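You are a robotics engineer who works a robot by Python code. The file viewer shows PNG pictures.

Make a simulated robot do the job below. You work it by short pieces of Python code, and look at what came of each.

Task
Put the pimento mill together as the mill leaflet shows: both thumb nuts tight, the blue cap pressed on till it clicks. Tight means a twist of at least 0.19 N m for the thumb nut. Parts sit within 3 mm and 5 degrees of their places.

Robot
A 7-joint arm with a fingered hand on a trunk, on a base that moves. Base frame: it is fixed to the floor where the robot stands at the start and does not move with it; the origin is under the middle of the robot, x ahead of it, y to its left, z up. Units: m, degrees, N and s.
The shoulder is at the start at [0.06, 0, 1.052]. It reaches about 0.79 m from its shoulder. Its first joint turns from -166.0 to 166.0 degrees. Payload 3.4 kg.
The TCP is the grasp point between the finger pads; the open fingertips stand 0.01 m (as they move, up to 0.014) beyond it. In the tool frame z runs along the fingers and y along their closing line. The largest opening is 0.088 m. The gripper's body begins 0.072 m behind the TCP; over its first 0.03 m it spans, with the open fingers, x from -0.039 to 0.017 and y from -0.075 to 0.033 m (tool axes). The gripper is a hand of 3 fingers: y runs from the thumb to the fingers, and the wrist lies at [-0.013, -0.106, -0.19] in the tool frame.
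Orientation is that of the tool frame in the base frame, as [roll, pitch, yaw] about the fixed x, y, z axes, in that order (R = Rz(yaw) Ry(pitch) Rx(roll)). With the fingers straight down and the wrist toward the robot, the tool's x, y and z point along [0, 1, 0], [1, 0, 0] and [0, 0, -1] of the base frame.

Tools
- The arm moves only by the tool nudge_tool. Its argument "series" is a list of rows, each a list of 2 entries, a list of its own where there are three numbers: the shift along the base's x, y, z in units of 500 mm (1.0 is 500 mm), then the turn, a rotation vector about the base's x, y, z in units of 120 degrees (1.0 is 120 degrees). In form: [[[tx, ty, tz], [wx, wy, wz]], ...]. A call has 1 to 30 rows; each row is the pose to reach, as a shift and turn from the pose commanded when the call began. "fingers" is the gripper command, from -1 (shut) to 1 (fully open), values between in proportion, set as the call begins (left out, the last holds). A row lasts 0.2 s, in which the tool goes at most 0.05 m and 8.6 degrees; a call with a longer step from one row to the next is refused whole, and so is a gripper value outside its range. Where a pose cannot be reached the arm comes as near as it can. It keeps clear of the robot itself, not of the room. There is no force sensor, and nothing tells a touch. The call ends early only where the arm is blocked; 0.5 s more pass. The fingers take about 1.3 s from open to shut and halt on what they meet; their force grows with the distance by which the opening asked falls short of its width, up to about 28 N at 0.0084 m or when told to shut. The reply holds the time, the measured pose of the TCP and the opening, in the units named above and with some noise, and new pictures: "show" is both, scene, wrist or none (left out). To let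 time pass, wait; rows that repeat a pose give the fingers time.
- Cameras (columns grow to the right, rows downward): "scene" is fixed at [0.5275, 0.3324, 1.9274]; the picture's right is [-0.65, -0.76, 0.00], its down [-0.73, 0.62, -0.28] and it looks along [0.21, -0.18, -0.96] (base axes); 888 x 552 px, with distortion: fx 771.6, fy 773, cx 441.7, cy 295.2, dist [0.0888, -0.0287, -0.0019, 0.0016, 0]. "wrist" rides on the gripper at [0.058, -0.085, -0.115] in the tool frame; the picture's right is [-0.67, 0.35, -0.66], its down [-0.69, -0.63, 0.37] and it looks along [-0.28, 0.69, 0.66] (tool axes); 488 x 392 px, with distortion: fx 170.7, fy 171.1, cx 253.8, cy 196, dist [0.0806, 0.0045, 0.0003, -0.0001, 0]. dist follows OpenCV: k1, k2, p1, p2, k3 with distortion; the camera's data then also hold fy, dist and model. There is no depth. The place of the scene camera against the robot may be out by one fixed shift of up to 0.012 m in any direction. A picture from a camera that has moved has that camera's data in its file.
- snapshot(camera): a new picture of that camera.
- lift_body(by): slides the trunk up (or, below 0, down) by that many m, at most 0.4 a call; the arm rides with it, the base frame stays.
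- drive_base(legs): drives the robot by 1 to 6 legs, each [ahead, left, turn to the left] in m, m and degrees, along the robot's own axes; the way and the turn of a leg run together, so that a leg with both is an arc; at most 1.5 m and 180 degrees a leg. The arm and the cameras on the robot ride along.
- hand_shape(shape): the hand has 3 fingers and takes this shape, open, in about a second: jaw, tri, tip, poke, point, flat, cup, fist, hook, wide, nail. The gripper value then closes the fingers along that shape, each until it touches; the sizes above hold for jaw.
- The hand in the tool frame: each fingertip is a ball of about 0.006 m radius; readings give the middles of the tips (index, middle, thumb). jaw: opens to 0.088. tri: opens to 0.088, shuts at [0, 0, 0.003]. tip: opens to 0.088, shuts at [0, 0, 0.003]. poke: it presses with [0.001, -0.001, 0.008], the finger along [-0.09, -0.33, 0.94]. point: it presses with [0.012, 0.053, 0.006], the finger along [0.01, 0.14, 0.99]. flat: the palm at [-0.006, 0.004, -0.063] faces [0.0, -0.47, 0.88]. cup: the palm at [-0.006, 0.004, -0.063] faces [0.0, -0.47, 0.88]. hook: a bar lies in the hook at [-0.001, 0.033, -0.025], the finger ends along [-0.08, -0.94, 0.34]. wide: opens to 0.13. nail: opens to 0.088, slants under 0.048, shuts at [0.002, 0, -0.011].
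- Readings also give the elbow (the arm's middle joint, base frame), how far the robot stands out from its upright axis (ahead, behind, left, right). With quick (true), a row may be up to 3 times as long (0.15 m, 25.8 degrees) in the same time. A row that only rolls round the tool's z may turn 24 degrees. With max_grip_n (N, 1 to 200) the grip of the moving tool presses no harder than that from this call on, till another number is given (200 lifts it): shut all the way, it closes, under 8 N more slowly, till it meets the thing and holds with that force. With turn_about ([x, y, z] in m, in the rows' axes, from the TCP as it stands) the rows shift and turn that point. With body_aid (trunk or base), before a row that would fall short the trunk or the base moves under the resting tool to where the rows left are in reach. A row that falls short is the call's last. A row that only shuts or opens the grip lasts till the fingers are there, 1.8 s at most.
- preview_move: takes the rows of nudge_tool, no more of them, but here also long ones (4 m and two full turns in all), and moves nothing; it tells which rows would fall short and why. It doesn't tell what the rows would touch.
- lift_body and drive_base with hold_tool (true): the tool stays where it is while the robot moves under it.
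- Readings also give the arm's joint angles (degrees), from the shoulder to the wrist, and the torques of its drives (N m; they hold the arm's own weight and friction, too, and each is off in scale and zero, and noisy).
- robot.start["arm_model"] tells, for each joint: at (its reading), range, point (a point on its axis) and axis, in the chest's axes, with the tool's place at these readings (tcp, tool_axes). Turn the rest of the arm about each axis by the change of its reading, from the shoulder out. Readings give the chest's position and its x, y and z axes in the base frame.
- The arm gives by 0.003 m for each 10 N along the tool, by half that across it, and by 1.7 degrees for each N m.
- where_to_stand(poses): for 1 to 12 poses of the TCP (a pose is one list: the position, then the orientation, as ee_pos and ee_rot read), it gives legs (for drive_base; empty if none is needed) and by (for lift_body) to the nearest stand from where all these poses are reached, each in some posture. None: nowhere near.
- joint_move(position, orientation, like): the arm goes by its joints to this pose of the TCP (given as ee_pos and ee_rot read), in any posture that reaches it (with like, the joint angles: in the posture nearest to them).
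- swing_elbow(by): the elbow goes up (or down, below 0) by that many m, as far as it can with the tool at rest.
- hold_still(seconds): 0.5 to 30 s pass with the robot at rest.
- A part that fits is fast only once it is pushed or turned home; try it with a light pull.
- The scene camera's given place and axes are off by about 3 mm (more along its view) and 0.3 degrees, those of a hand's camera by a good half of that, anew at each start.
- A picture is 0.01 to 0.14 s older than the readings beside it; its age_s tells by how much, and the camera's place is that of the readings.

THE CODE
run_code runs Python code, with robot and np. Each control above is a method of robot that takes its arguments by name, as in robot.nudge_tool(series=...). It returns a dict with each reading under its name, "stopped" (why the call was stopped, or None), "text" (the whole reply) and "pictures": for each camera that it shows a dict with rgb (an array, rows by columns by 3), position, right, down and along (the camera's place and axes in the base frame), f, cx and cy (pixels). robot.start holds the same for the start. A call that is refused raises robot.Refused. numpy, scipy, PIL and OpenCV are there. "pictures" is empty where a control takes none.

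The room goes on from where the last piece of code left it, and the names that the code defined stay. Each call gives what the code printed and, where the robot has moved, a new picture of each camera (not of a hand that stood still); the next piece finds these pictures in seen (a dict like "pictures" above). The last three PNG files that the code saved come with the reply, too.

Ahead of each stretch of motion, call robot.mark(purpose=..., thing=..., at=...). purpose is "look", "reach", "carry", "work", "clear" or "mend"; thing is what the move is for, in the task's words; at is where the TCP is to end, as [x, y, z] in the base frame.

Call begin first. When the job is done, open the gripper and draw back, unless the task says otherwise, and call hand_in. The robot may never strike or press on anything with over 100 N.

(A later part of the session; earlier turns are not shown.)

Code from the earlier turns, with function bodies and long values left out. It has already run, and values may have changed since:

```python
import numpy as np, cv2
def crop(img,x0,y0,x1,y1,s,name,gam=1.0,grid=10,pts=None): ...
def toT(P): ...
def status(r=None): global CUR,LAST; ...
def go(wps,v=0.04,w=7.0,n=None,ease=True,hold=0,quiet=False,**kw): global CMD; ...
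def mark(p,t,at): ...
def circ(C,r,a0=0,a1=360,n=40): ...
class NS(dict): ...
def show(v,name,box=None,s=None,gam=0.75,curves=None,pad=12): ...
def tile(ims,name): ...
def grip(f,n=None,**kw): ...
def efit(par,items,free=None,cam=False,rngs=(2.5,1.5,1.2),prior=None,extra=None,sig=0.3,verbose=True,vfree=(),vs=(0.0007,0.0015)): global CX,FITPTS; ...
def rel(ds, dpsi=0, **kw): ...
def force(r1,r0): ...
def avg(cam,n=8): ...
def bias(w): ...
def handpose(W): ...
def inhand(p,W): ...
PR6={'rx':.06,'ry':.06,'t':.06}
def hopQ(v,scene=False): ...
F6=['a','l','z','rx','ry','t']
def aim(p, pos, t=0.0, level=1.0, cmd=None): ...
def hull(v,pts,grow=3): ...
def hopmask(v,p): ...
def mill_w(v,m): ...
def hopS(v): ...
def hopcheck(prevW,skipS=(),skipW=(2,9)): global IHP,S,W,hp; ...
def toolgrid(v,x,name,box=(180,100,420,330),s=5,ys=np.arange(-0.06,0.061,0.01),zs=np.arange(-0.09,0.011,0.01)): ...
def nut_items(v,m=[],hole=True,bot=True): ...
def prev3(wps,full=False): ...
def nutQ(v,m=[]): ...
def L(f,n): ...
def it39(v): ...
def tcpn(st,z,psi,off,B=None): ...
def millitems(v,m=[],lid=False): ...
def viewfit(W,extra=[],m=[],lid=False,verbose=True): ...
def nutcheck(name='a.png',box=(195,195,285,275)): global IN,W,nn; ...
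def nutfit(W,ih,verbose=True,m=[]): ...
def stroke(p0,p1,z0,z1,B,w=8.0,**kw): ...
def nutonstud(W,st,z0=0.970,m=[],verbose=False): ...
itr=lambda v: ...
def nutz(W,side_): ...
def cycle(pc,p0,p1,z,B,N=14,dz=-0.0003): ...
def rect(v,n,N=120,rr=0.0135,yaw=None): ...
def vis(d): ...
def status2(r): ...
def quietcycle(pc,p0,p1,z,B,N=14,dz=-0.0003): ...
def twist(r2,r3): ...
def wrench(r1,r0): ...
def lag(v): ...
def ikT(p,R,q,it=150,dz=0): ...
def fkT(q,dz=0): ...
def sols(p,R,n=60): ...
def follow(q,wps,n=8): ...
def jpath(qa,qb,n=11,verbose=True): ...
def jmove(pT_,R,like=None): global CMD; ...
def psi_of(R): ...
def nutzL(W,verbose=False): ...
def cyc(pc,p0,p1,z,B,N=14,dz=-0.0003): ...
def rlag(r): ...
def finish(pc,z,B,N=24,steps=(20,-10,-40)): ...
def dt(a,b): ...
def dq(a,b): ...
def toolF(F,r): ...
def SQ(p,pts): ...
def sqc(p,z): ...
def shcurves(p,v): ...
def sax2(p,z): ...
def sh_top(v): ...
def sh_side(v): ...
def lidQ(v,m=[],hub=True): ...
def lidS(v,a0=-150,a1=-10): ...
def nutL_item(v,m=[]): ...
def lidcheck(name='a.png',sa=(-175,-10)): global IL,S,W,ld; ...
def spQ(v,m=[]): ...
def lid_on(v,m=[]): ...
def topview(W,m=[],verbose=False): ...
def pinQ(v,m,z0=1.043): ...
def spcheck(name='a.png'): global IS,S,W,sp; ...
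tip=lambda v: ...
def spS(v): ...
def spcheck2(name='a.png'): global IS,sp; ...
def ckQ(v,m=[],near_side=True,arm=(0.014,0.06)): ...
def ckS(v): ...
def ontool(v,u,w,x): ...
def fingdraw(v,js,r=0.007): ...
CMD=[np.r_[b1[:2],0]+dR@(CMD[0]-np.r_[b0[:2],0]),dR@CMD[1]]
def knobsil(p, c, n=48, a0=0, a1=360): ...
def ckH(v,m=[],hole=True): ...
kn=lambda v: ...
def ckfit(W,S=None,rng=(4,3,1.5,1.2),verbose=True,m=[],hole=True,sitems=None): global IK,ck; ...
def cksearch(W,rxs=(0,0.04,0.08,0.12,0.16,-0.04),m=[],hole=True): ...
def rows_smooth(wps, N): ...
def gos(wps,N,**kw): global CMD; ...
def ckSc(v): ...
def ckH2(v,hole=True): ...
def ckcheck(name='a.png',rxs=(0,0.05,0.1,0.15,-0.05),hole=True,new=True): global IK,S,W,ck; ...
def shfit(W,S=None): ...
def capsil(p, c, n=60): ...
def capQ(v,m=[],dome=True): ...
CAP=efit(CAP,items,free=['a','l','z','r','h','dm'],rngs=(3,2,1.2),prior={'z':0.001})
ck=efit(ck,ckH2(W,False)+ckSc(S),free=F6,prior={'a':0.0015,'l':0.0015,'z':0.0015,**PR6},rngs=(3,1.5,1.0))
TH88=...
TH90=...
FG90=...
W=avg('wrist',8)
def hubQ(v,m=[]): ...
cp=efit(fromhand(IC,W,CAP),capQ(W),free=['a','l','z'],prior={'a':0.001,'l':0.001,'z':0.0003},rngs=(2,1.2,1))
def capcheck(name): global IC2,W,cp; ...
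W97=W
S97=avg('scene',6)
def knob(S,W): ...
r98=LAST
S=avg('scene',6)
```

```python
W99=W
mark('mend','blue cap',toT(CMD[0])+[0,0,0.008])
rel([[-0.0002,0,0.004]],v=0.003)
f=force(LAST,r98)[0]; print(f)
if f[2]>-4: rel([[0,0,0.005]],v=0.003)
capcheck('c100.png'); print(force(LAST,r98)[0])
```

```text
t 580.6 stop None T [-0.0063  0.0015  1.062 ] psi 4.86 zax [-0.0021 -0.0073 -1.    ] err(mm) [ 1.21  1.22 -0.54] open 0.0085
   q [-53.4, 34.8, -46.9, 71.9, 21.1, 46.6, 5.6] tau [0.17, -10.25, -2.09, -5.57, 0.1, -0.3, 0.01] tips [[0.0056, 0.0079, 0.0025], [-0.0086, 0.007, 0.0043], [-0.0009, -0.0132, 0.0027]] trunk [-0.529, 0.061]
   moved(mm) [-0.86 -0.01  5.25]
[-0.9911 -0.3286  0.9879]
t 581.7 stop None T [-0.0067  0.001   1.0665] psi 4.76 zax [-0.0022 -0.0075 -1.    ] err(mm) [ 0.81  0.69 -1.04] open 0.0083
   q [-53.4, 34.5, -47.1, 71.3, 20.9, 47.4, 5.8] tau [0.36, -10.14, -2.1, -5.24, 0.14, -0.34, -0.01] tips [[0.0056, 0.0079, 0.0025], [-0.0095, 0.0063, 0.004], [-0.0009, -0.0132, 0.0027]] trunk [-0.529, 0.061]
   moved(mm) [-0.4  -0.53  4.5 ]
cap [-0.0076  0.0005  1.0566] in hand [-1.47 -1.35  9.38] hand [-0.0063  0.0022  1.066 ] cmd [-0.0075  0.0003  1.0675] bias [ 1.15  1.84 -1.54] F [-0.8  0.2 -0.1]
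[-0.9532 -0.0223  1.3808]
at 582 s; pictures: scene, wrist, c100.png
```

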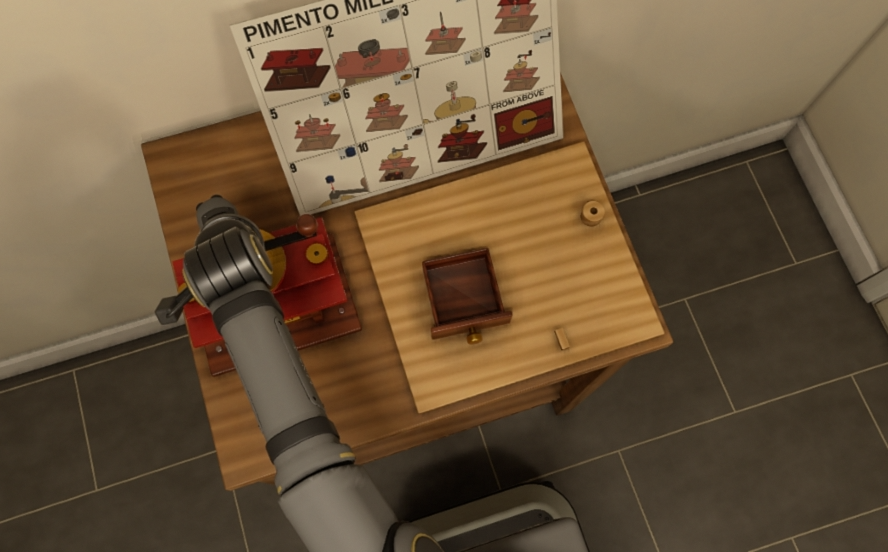

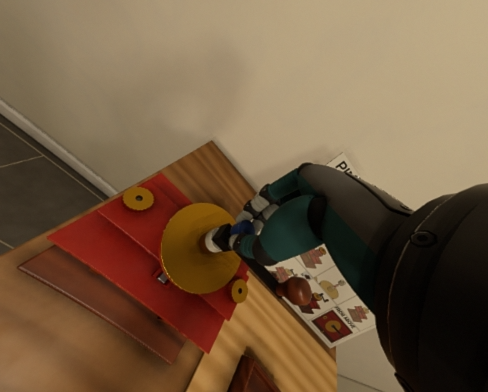

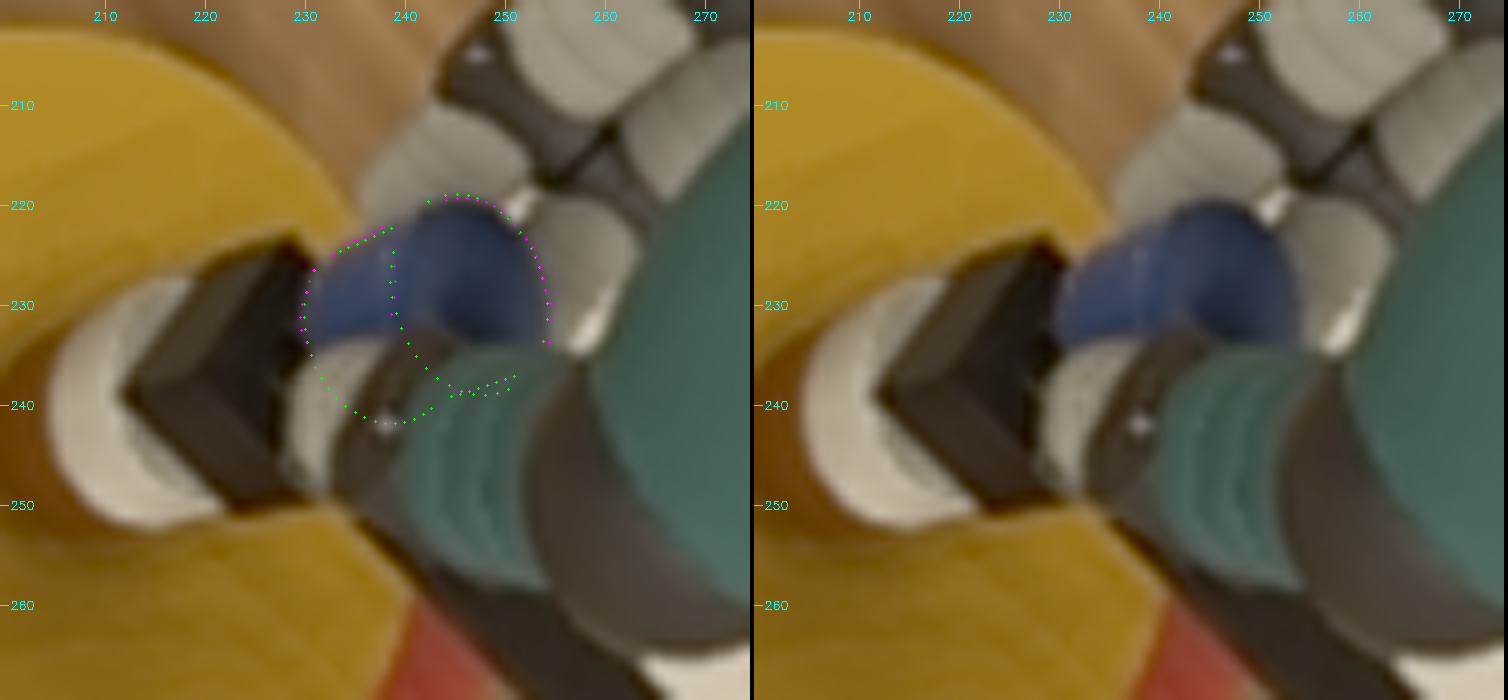

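```python
mark('mend','blue cap',np.array([-0.0077,0.0001,1.0525]))
rel([[0.0002,-0.0001,-0.007],[-0.0001,-0.0002,-0.0148]],v=0.005)
capcheck('c101.png')
grip(-0.33)
W=avg('wrist',8); W['mask']=[TH88]; W['d']=np.zeros(6); topview(W); W102=W
cp=efit(cp,capQ(W),free=['a','l','z'],prior={'a':0.001,'l':0.001,'z':0.001},rngs=(2.5,1.2,1))
print(bias(W)*1e3)
tile([show(W,None,(200,200,275,270),10,0.55),crop(W,200,200,275,270,10,None,0.55)],'c102.png')
```

```text
t 582.8 stop None T [-0.0052  0.0017  1.0531] psi 4.74 zax [ 0.0007 -0.005  -1.    ] err(mm) [2.35 1.61 0.41] open 0.0083
   q [-53.5, 34.8, -46.5, 73.3, 21.1, 45.0, 5.5] tau [-0.83, -9.93, -1.82, -3.84, -0.09, -0.03, 0.0] tips [[0.0056, 0.0079, 0.0025], [-0.0095, 0.0063, 0.004], [-0.0009, -0.0132, 0.0027]] trunk [-0.529, 0.061]
   moved(mm) [  1.44   0.72 -13.36]
cap [-0.0064 -0.0004  1.0433] in hand [-1.78 -0.73  9.66] hand [-0.0059  0.0015  1.0529] cmd [-0.0076  0.0001  1.0527] bias [1.71 1.36 0.17] F [3.5 0.6 0.6]
t 584.1 stop None T [-0.005   0.0008  1.0516] psi 4.66 zax [-0.0027 -0.0068 -1.    ] err(mm) [ 2.56  0.7  -1.12] open 0.0306
   q [-53.4, 35.0, -46.4, 73.2, 21.2, 45.1, 5.5] tau [-0.05, -10.17, -2.09, -5.55, 0.04, -0.39, 0.06] tips [[0.0057, 0.0205, 0.0028], [-0.0081, 0.0221, 0.0031], [-0.0003, -0.022, 0.0019]] trunk [-0.529, 0.061]
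cost 11.9 a=-0.0083(0.38) l=-0.0000(0.24) z=1.0447(0.51)
res 0:21/-0.21/0.18 1:1/-0.78/0.00 2:3/0.31/0.27 3:12/0.18/0.70 4:20/-0.09/0.11
[ 1.6327  1.7412 -0.9064]
at 584 s; pictures: scene, wrist, c101.png, c102.png
```

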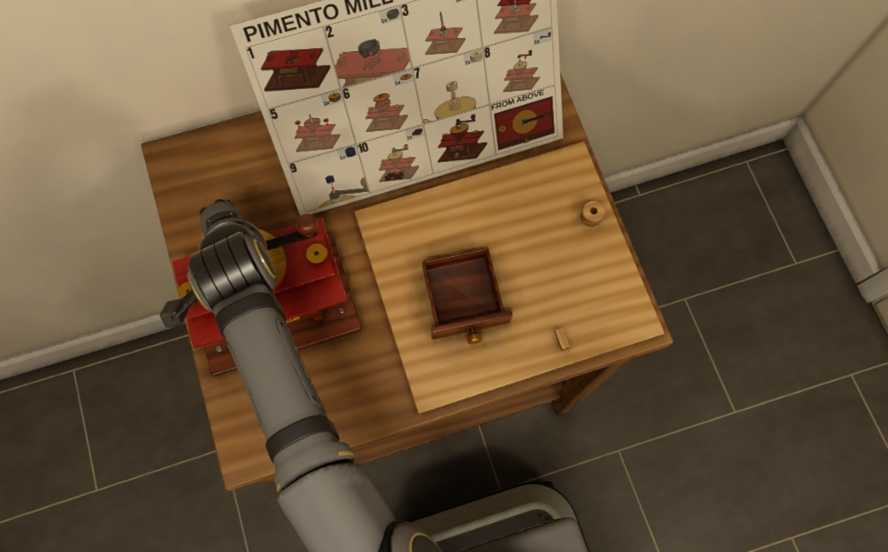

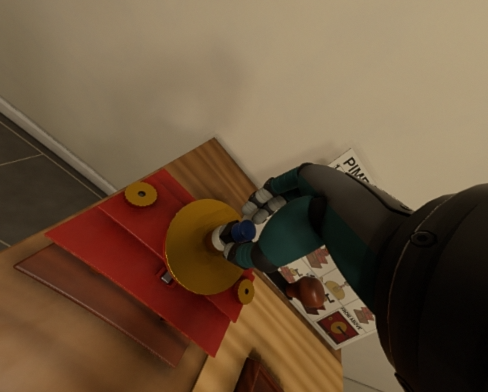

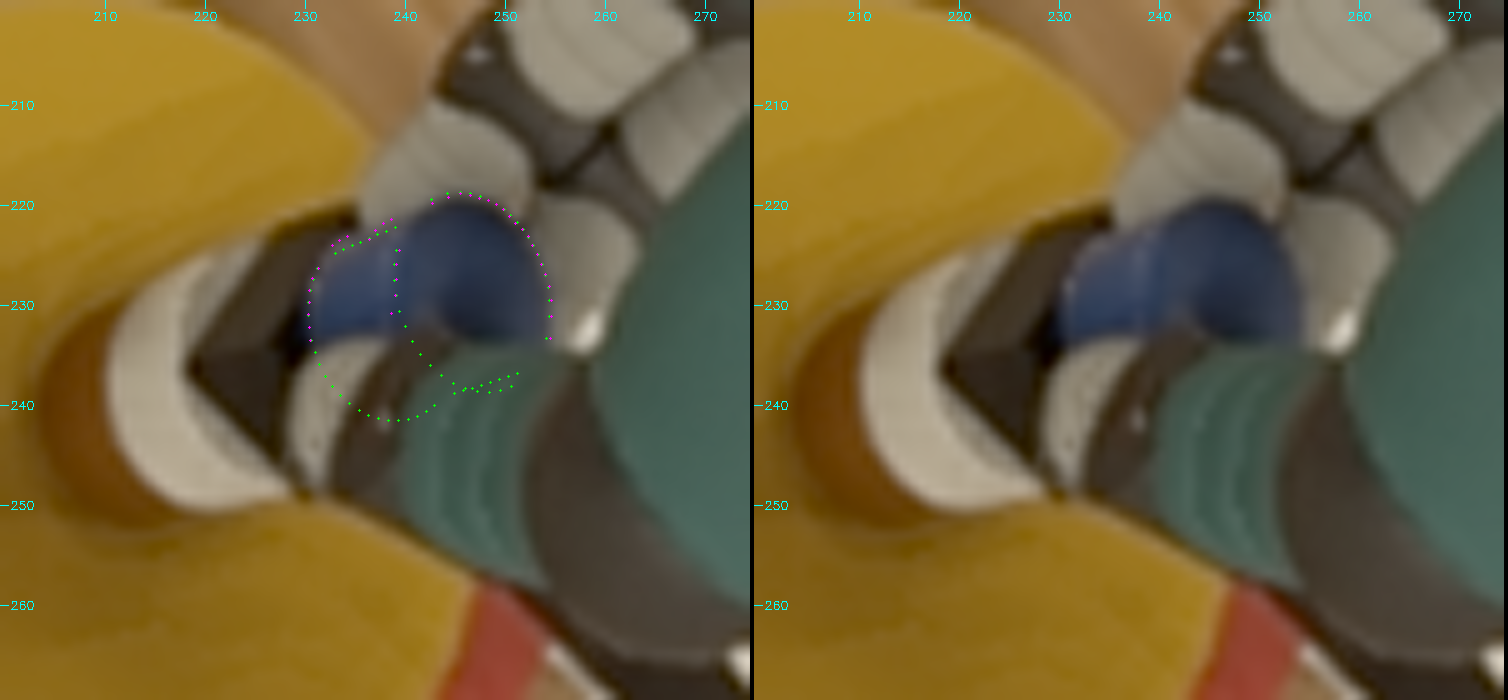

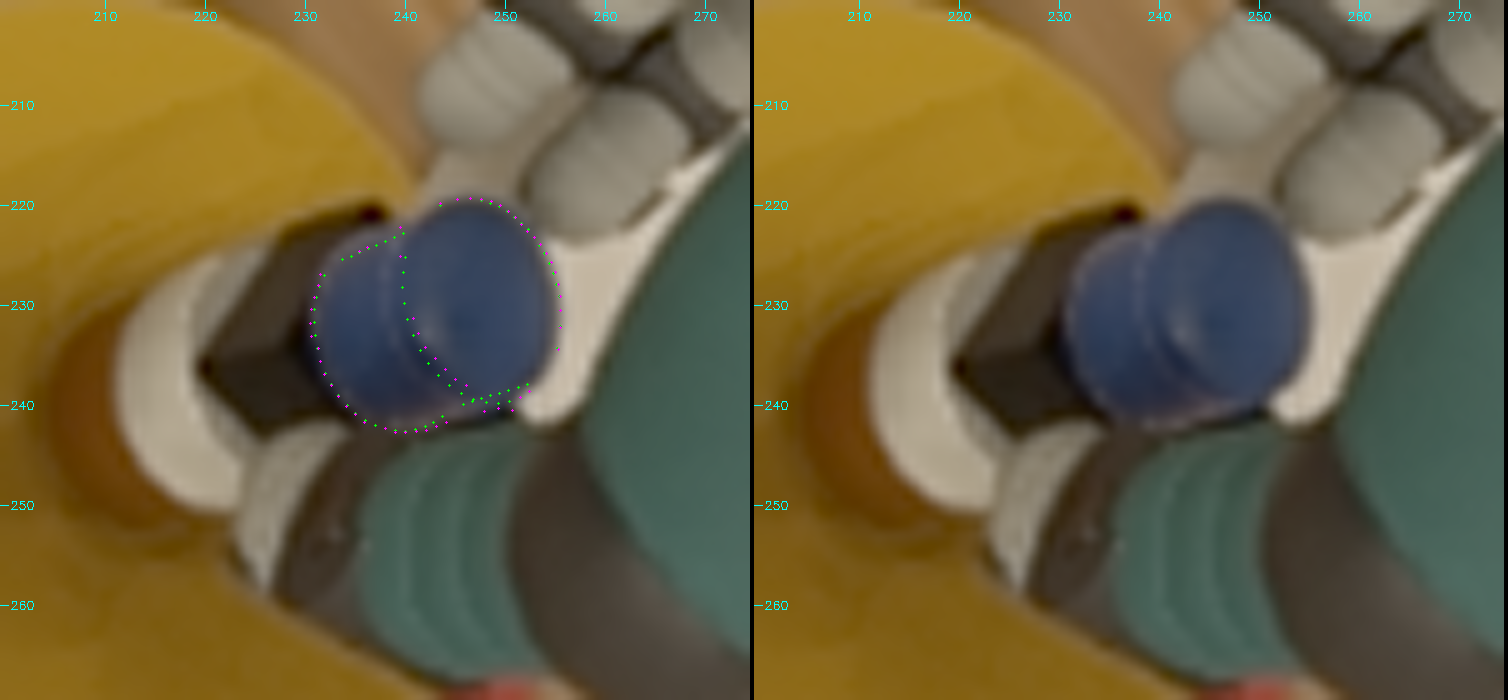

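```python
Rp=CMD[1]
mark('work','blue cap',np.array([-0.0097,0.0002,1.066]))
go([((-0.0095,0.0002,1.075),Rp)],v=0.012)
go([((-0.0096,0.0002,1.0745),Rp),((-0.0097,0.0002,1.073),Rp)],n=3,fingers=-1,max_grip_n=200)
RFREE=LAST
def presscheck(name):
    global W
    W=avg('wrist',8); W['mask']=[TH90,FG90]; W['d']=np.zeros(6); topview(W)
    print('hand',np.round(handpose(W)[0],4),'cmd',np.round(toT(CMD[0]),4),'bias',np.round(bias(W)*1e3,2),'F',np.round(force(LAST,RFREE)[0],1))
    tile([show(W,None,(200,200,275,270),10,0.55,curves=[circ((-0.0068,0,1.0425),CAP.r),circ((-0.0068,0,1.0425+CAP.h),CAP.r)]),crop(W,200,200,275,270,10,None,0.55)],name)
presscheck('c103.png')
go([((-0.0098,0.0002,1.0655),Rp)],v=0.003)
presscheck('c104.png')
```

```text
t 585.2 stop None T [-0.0079  0.0011  1.0743] psi 4.83 zax [-0.0022 -0.0057 -1.    ] err(mm) [ 1.59  0.94 -0.69] open 0.0306
   q [-53.5, 33.8, -47.0, 70.7, 20.1, 48.5, 6.1] tau [0.17, -9.88, -1.9, -5.62, 0.06, -0.35, 0.09] tips [[0.0057, 0.0205, 0.0028], [-0.0091, 0.0204, 0.0032], [0.0005, -0.0212, 0.0022]] trunk [-0.529, 0.061]
t 587.5 stop None T [-0.0088  0.0018  1.0718] psi 4.82 zax [-0.0018 -0.0058 -1.    ] err(mm) [ 0.88  1.58 -1.24] open 0.0
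   q [-53.6, 33.8, -47.0, 71.2, 20.1, 48.0, 6.2] tau [-0.1, -10.14, -2.08, -5.48, 0.03, -0.38, 0.03] tips [[0.0057, -0.0021, 0.0022], [-0.0097, 0.0022, 0.0031], [-0.0023, 0.0009, 0.0]] trunk [-0.529, 0.061]
hand [-0.0089  0.0018  1.0716] cmd [-0.0097  0.0002  1.073 ] bias [ 0.83  1.58 -1.44] F [0. 0. 0.]
t 588.9 stop None T [-0.0088  0.0003  1.068 ] psi 4.74 zax [ 0.0022 -0.0042 -1.    ] err(mm) [1.05 0.12 2.54] open 0.0
   q [-53.7, 33.8, -46.8, 72.0, 20.1, 47.0, 6.2] tau [-1.08, -6.67, 0.02, -2.6, 0.33, 0.44, 0.0] tips [[0.0057, -0.0021, 0.0022], [-0.0075, 0.0018, 0.004], [-0.0021, 0.0021, 0.0008]] trunk [-0.529, 0.061]
hand [-0.0088  0.0016  1.0684] cmd [-0.0098  0.0002  1.0655] bias [1.03 1.42 2.88] F [ 1.2 -1.4  7.5]
at 589 s; pictures: scene, wrist, c103.png, c104.png
```

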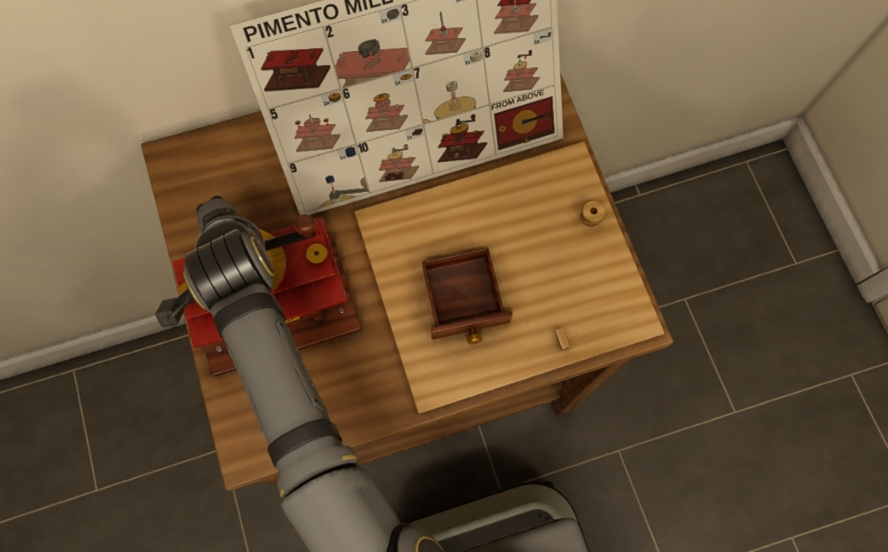

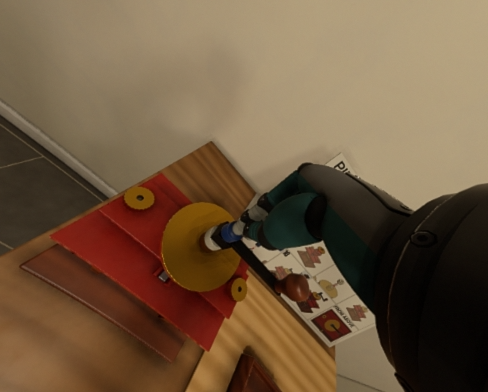

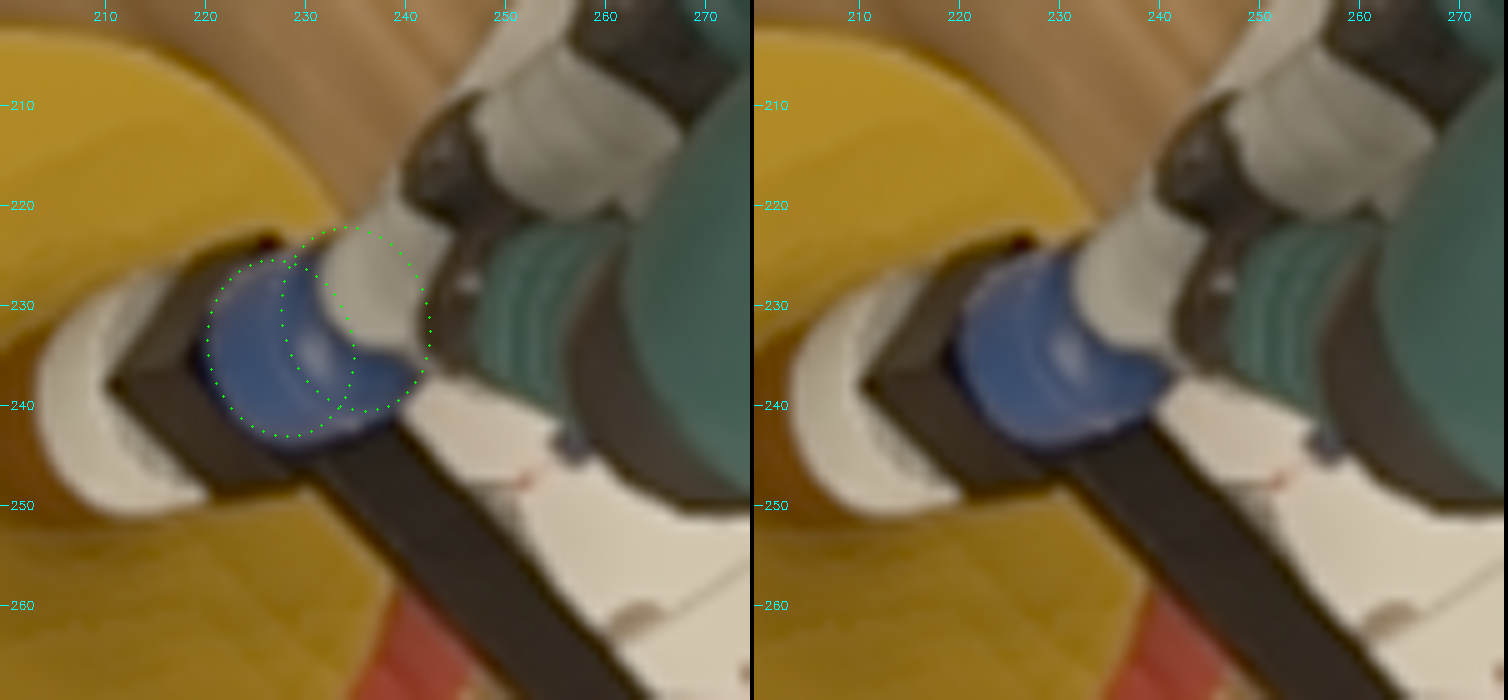

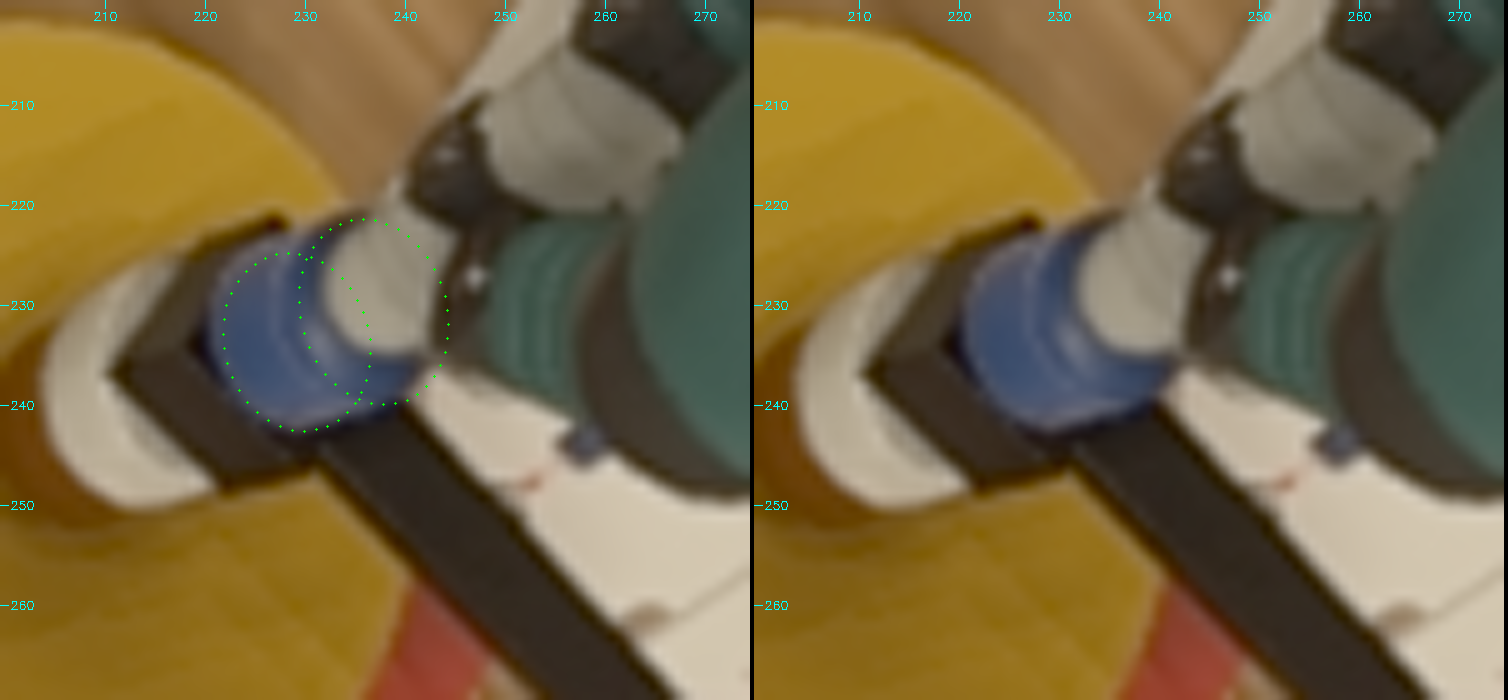

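```python
W104=W
go([((-0.0103,0.0004,1.0605),Rp)],v=0.003)
presscheck('c105.png'); W105=W
```

```text
t 589.9 stop None T [-0.0101 -0.0016  1.0662] psi 4.80 zax [ 0.0047 -0.0041 -1.    ] err(mm) [ 0.22 -1.97  5.65] open 0.0
   q [-54.0, 33.6, -46.8, 73.0, 20.0, 46.2, 6.1] tau [-1.11, -5.48, 0.1, -1.76, 0.28, 0.21, 0.06] tips [[0.0044, -0.0048, 0.0009], [-0.0094, 0.0022, 0.0031], [-0.0016, 0.0057, -0.0027]] trunk [-0.529, 0.061]
hand [-0.01    0.0007  1.0653] cmd [-0.0103  0.0004  1.0605] bias [0.32 0.3  4.79] F [-0.5 -1.7 10. ]
at 590 s; pictures: scene, wrist, c105.png
```

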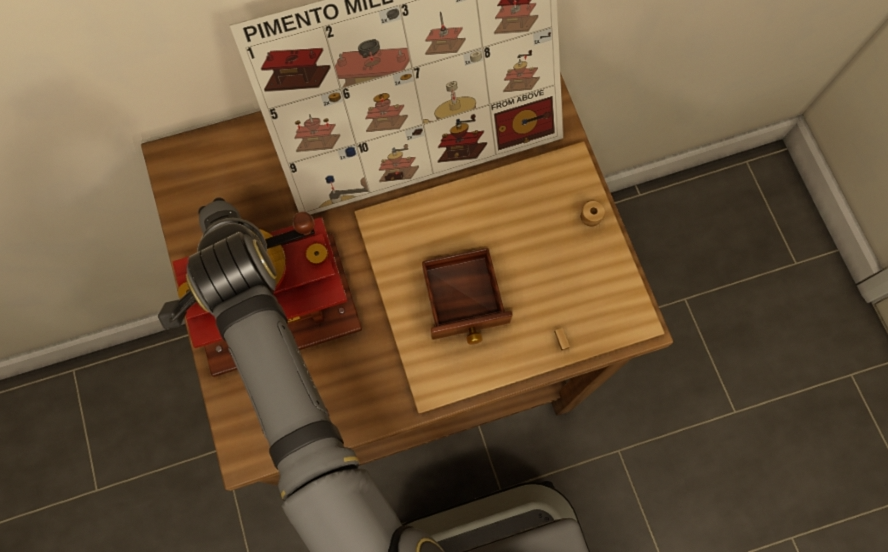

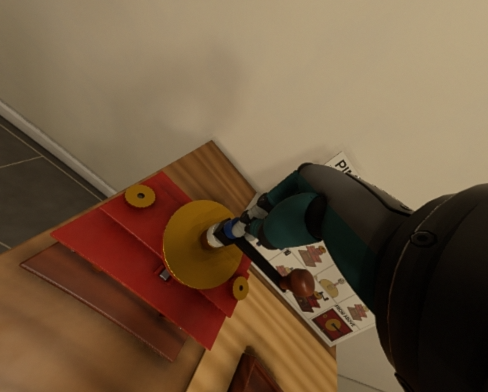

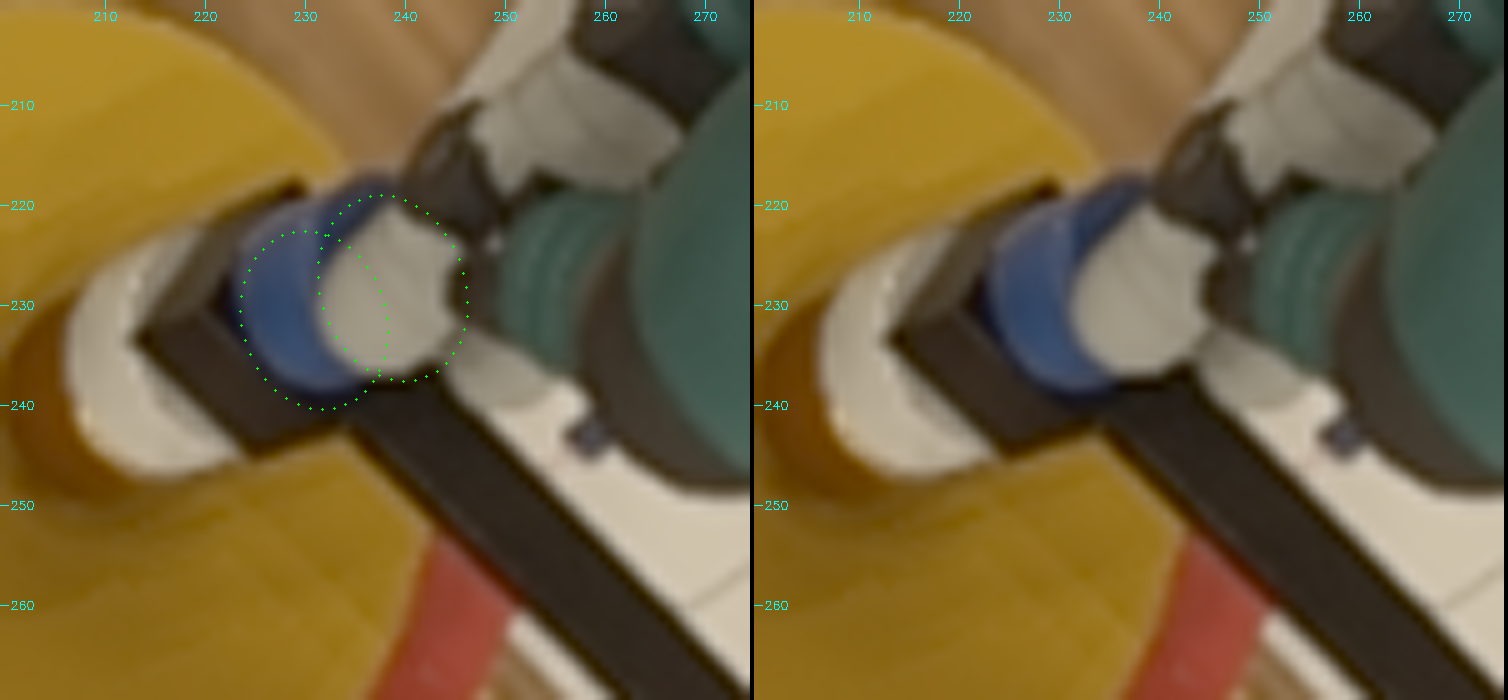

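```python
mark('mend','blue cap',np.array([-0.0072,0.0002,1.0565]))
go([((-0.0097,0.0002,1.0745),Rp)],v=0.008)
go([((-0.0085,0.0002,1.074),Rp),((-0.0075,0.0001,1.0725),Rp)],n=3,fingers=-0.33)
go([((-0.0075,0.0001,1.0568),Rp)],v=0.008)
W=avg('wrist',8); S=avg('scene',6); W['mask']=[TH88]; W['d']=np.zeros(6); topview(W); W106=W
c0=NS(CAP); c0.update(a=-0.0068,l=0.0,z=1.0433)
cp=efit(c0,capQ(W),free=['a','l','z'],prior={'a':0.001,'l':0.001,'z':0.0005},rngs=(2.5,1.2,1))
print(bias(W)*1e3,np.round(inhand(cp,W)[0]*1e3,2))
tile([show(W,None,(200,200,275,270),10,0.55),crop(W,200,200,275,270,10,None,0.55)],'c106.png')
knob(S,W)
```

```text
t 590.9 stop None T [-0.0074  0.0015  1.0732] psi 4.85 zax [-0.0013 -0.0052 -1.    ] err(mm) [ 2.33  1.3  -1.33] open 0.0
   q [-53.3, 33.8, -46.6, 70.7, 19.8, 48.4, 6.4] tau [0.21, -9.97, -2.07, -5.71, 0.08, -0.3, -0.02] tips [[0.0051, -0.0063, 0.0007], [-0.0094, 0.0022, 0.0031], [-0.0016, 0.0057, -0.0027]] trunk [-0.529, 0.061]
t 593.0 stop None T [-0.0057  0.0017  1.0715] psi 4.90 zax [-0.002  -0.0074 -1.    ] err(mm) [ 1.78  1.6  -0.99] open 0.0273
   q [-52.8, 34.3, -46.4, 70.4, 20.1, 48.2, 6.2] tau [-0.48, -10.78, -2.25, -5.11, -0.07, -0.5, 0.07] tips [[0.0049, 0.021, 0.0046], [-0.0083, 0.0211, 0.0043], [0.0004, -0.0218, 0.0029]] trunk [-0.529, 0.061]
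t 594.0 stop None T [-0.0056  0.0025  1.0561] psi 4.82 zax [-0.0036 -0.0062 -1.    ] err(mm) [ 1.85  2.39 -0.69] open 0.0274
   q [-53.1, 34.5, -45.9, 72.9, 20.2, 45.6, 6.1] tau [0.19, -9.93, -1.92, -5.43, 0.1, -0.49, 0.01] tips [[0.0049, 0.021, 0.0046], [-0.0083, 0.0211, 0.0043], [0.0004, -0.0218, 0.0029]] trunk [-0.529, 0.061]
cost 14.6 a=-0.0064(0.29) l=0.0018(0.18) z=1.0440(0.38)
res 0:21/-0.14/0.17 1:8/-0.37/0.06 2:8/0.14/0.48 3:15/0.09/0.61 4:20/-0.12/0.15
[ 1.3007  2.1433 -0.911 ] [-0.37 -0.23 11.94]
crank [-0.0059  0.0006  1.0431] [2.8 1.1 2.4]
at 594 s; pictures: scene, wrist, c106.png
```

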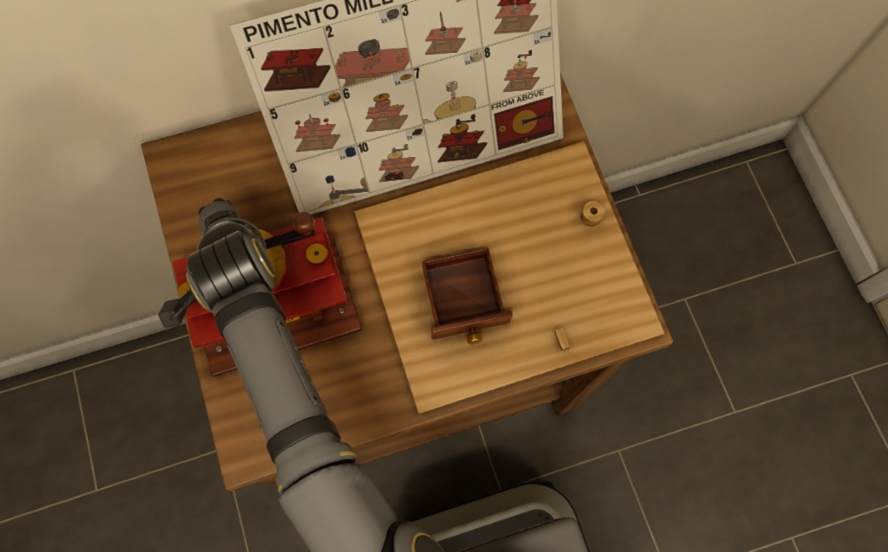

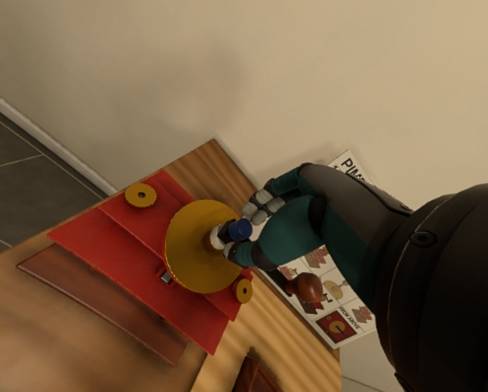

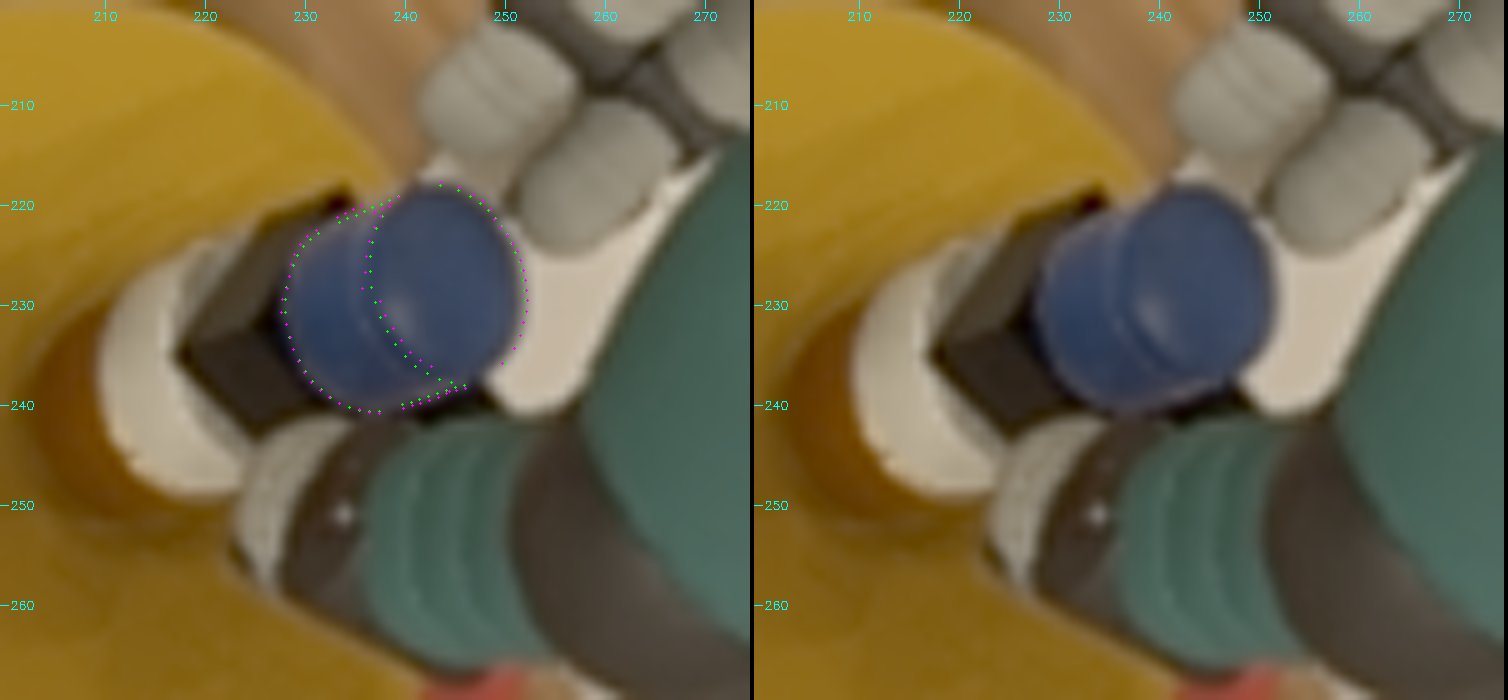

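```python
grip(-1,20)
RFREE=LAST
W=avg('wrist',6); W['mask']=[TH90,FG90]; W['d']=np.zeros(6); topview(W); W['mask']=[TH90]
cp=efit(cp,capQ(W),free=['a','l','z'],prior={'a':0.001,'l':0.001,'z':0.0005},rngs=(2.5,1.2,1)); IC=inhand(cp,W)
capcheck('c107.png')
```

```text
t 595.3 stop None T [-0.0068  0.0021  1.0546] psi 4.90 zax [-0.0011 -0.0054 -1.    ] err(mm) [ 0.74  2.   -2.2 ] open 0.0067
   q [-53.1, 34.5, -45.8, 73.0, 20.3, 45.5, 6.0] tau [-0.5, -11.65, -2.58, -5.44, 0.0, -0.58, 0.04] tips [[0.0051, 0.0106, 0.0041], [-0.0104, 0.0086, 0.0039], [0.0, -0.0124, 0.0034]] trunk [-0.529, 0.061]
cost 6.2 a=-0.0064(0.37) l=0.0008(0.19) z=1.0440(0.43)
res 0:11/-0.03/0.14 2:6/-0.17/0.22 3:9/-0.11/0.50 4:18/0.02/0.30
cap [-0.0064  0.0009  1.0441] in hand [-0.98 -0.27 11.28] hand [-0.0063  0.0019  1.0553] cmd [-0.0075  0.0001  1.0568] bias [ 1.25  1.83 -1.46] F [0. 0. 0.]
at 595 s; pictures: scene, wrist, c107.png
```

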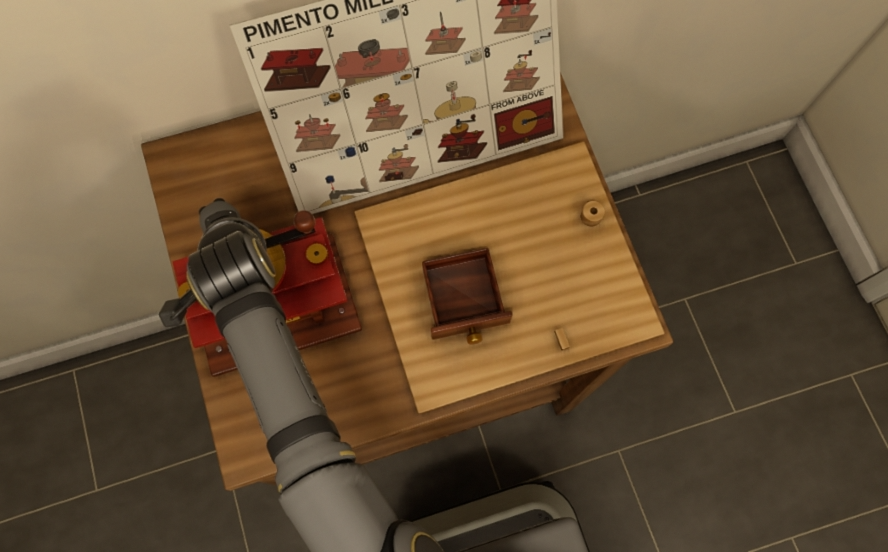

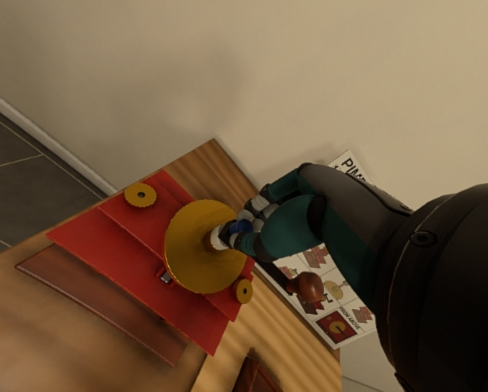

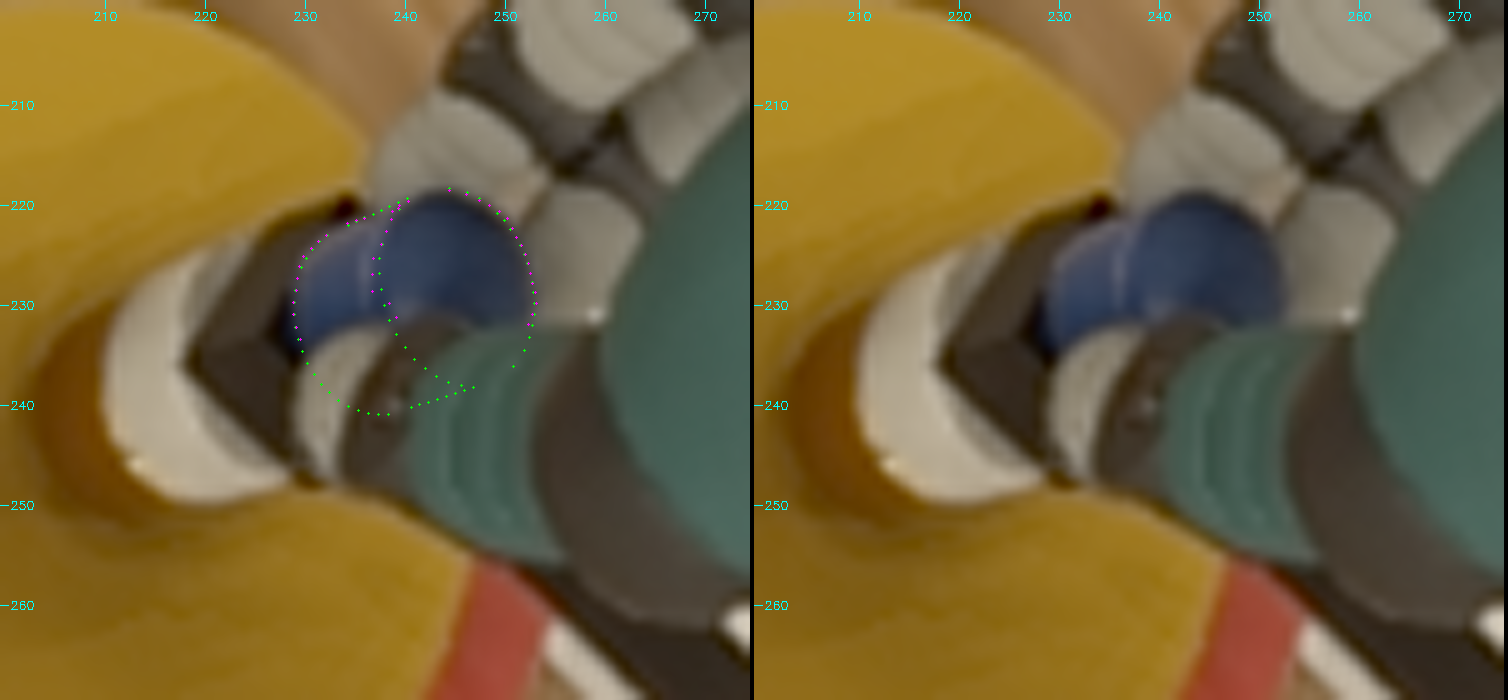

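```python
W107=W
mark('work','blue cap',toT(CMD[0])-[0,0,0.003])
rel([[-0.0012,-0.0003,-0.009]],v=0.003)
capcheck('c108.png'); S=avg('scene',6); knob(S,W); W108=W
```

```text
t 596.7 stop None T [-0.0081  0.0007  1.0528] psi 4.75 zax [ 0.0075 -0.0043 -1.    ] err(mm) [0.6  0.95 5.03] open 0.0063
   q [-53.4, 34.3, -45.8, 74.1, 20.1, 44.1, 6.1] tau [-0.94, -4.38, 0.28, -0.58, 0.02, 0.98, -0.02] tips [[0.0089, 0.0091, 0.0032], [-0.0084, 0.0095, 0.003], [0.0001, -0.0099, 0.0025]] trunk [-0.529, 0.061]
   moved(mm) [-1.34 -1.36 -1.77]
cap [-0.0063  0.0012  1.0432] in hand [-0.39  0.51  9.43] hand [-0.0069  0.0016  1.0526] cmd [-0.0087 -0.0002  1.0478] bias [1.78 1.77 4.84] F [-1.5 -1.4 14.8]
crank [-0.0077  0.0004  1.043 ] [ 4.8 -1.6  0.8]
at 597 s; pictures: scene, wrist, c108.png
```

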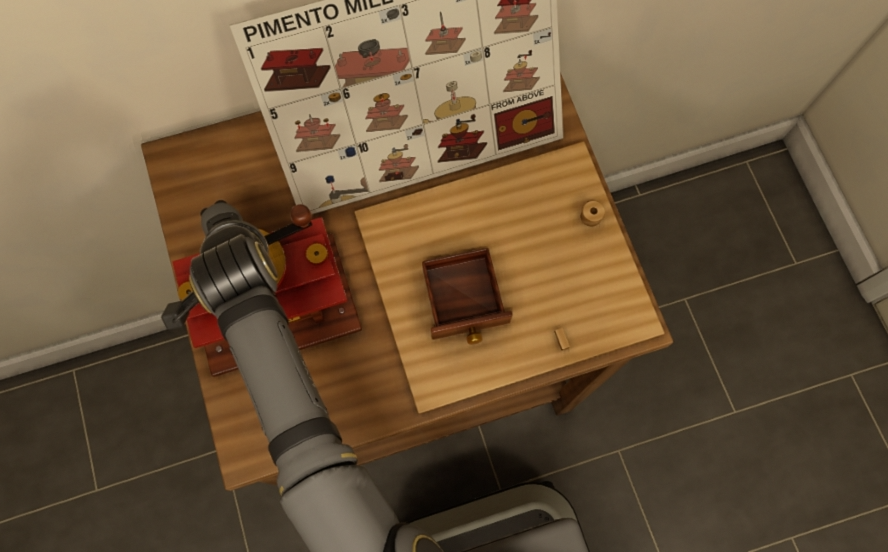

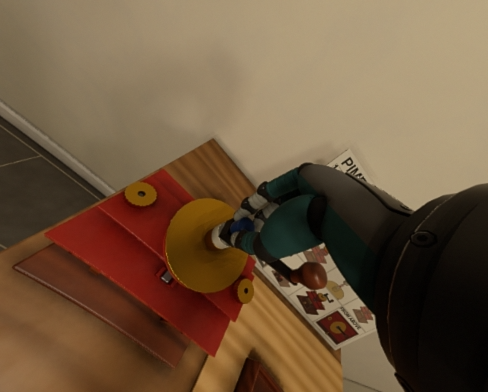

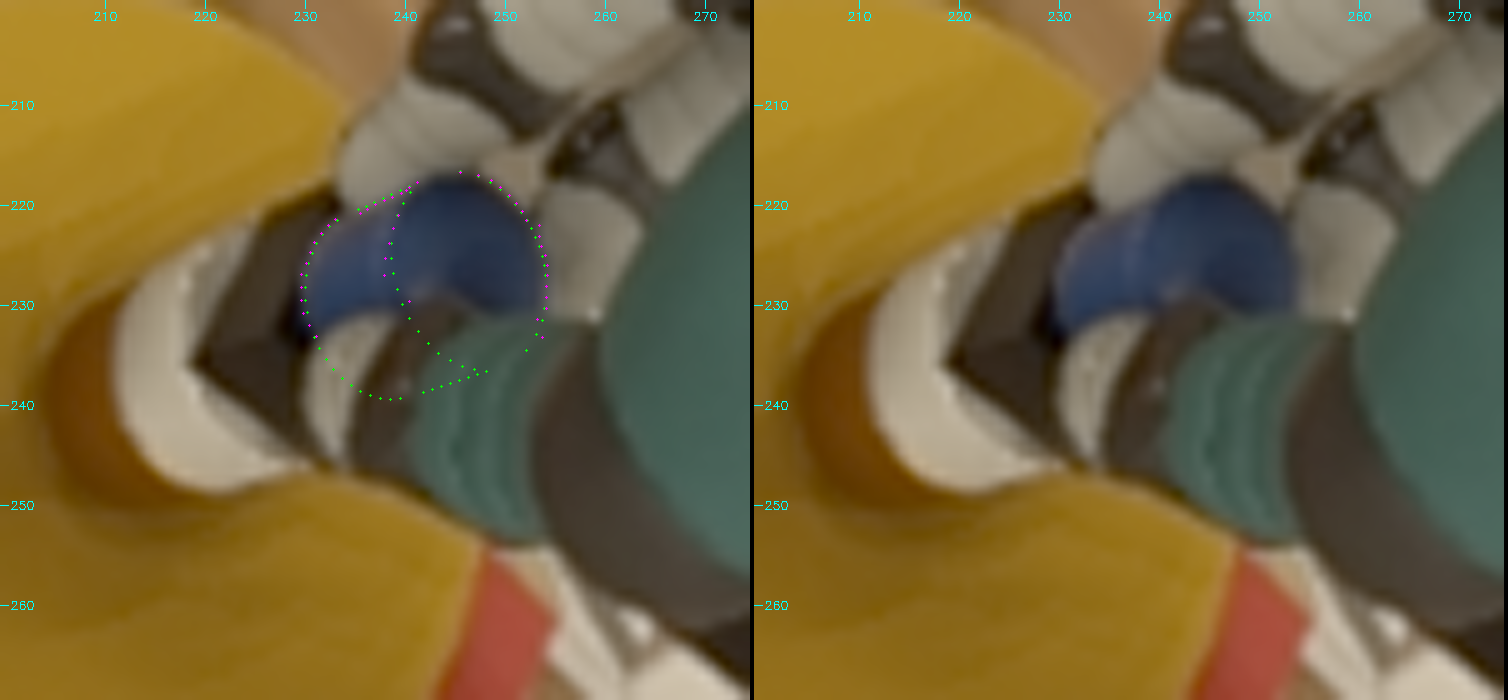

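```python
def knob(S,W,ts=(0,0.06,0.12,0.18,-0.06),name=None,hub=True):
    best=None; m0=W.get('mask'); W['mask']=[TH90]
    for t in ts:
      for rx in (0.0,0.06):
        c0=NS(ck); c0.update(t=t,rx=rx,z=1.0423,a=-0.0068,l=0.0,ry=0.0)
        q=efit(c0,(hubQ(W) if hub else [])+ckH2(W,False)[4:8]+ckSc(S),free=F6,prior={'a':0.001,'l':0.001,'z':0.0005,**PR6},rngs=(4,2,1.0),verbose=False)
        sc=sum(len(e) for v,mm,e in FITPTS)
        if best is None or sc>best[0]: best=(sc,q)
    q=efit(best[1],(hubQ(W) if hub else [])+ckH2(W,False)[4:8]+ckSc(S),free=F6,prior={'a':0.001,'l':0.001,'z':0.0005,**PR6},rngs=(1.5,1.0),verbose=False)
    print('crank',best[0],np.round([q.a,q.l,q.z],4),np.round(np.degrees([q.rx,q.ry,q.t]),1))
    if name: tile([show(W,None,(195,200,335,315),7,0.5),show(S,None,(220,195,330,275),8,0.7)],name)
    W['mask']=m0
    return q
q=knob(S,W,name='c109.png')
```

```text
crank 142 [-0.0056 -0.0001  1.0418] [1.3 0.8 9.1]
at 597 s; pictures: c109.png
```

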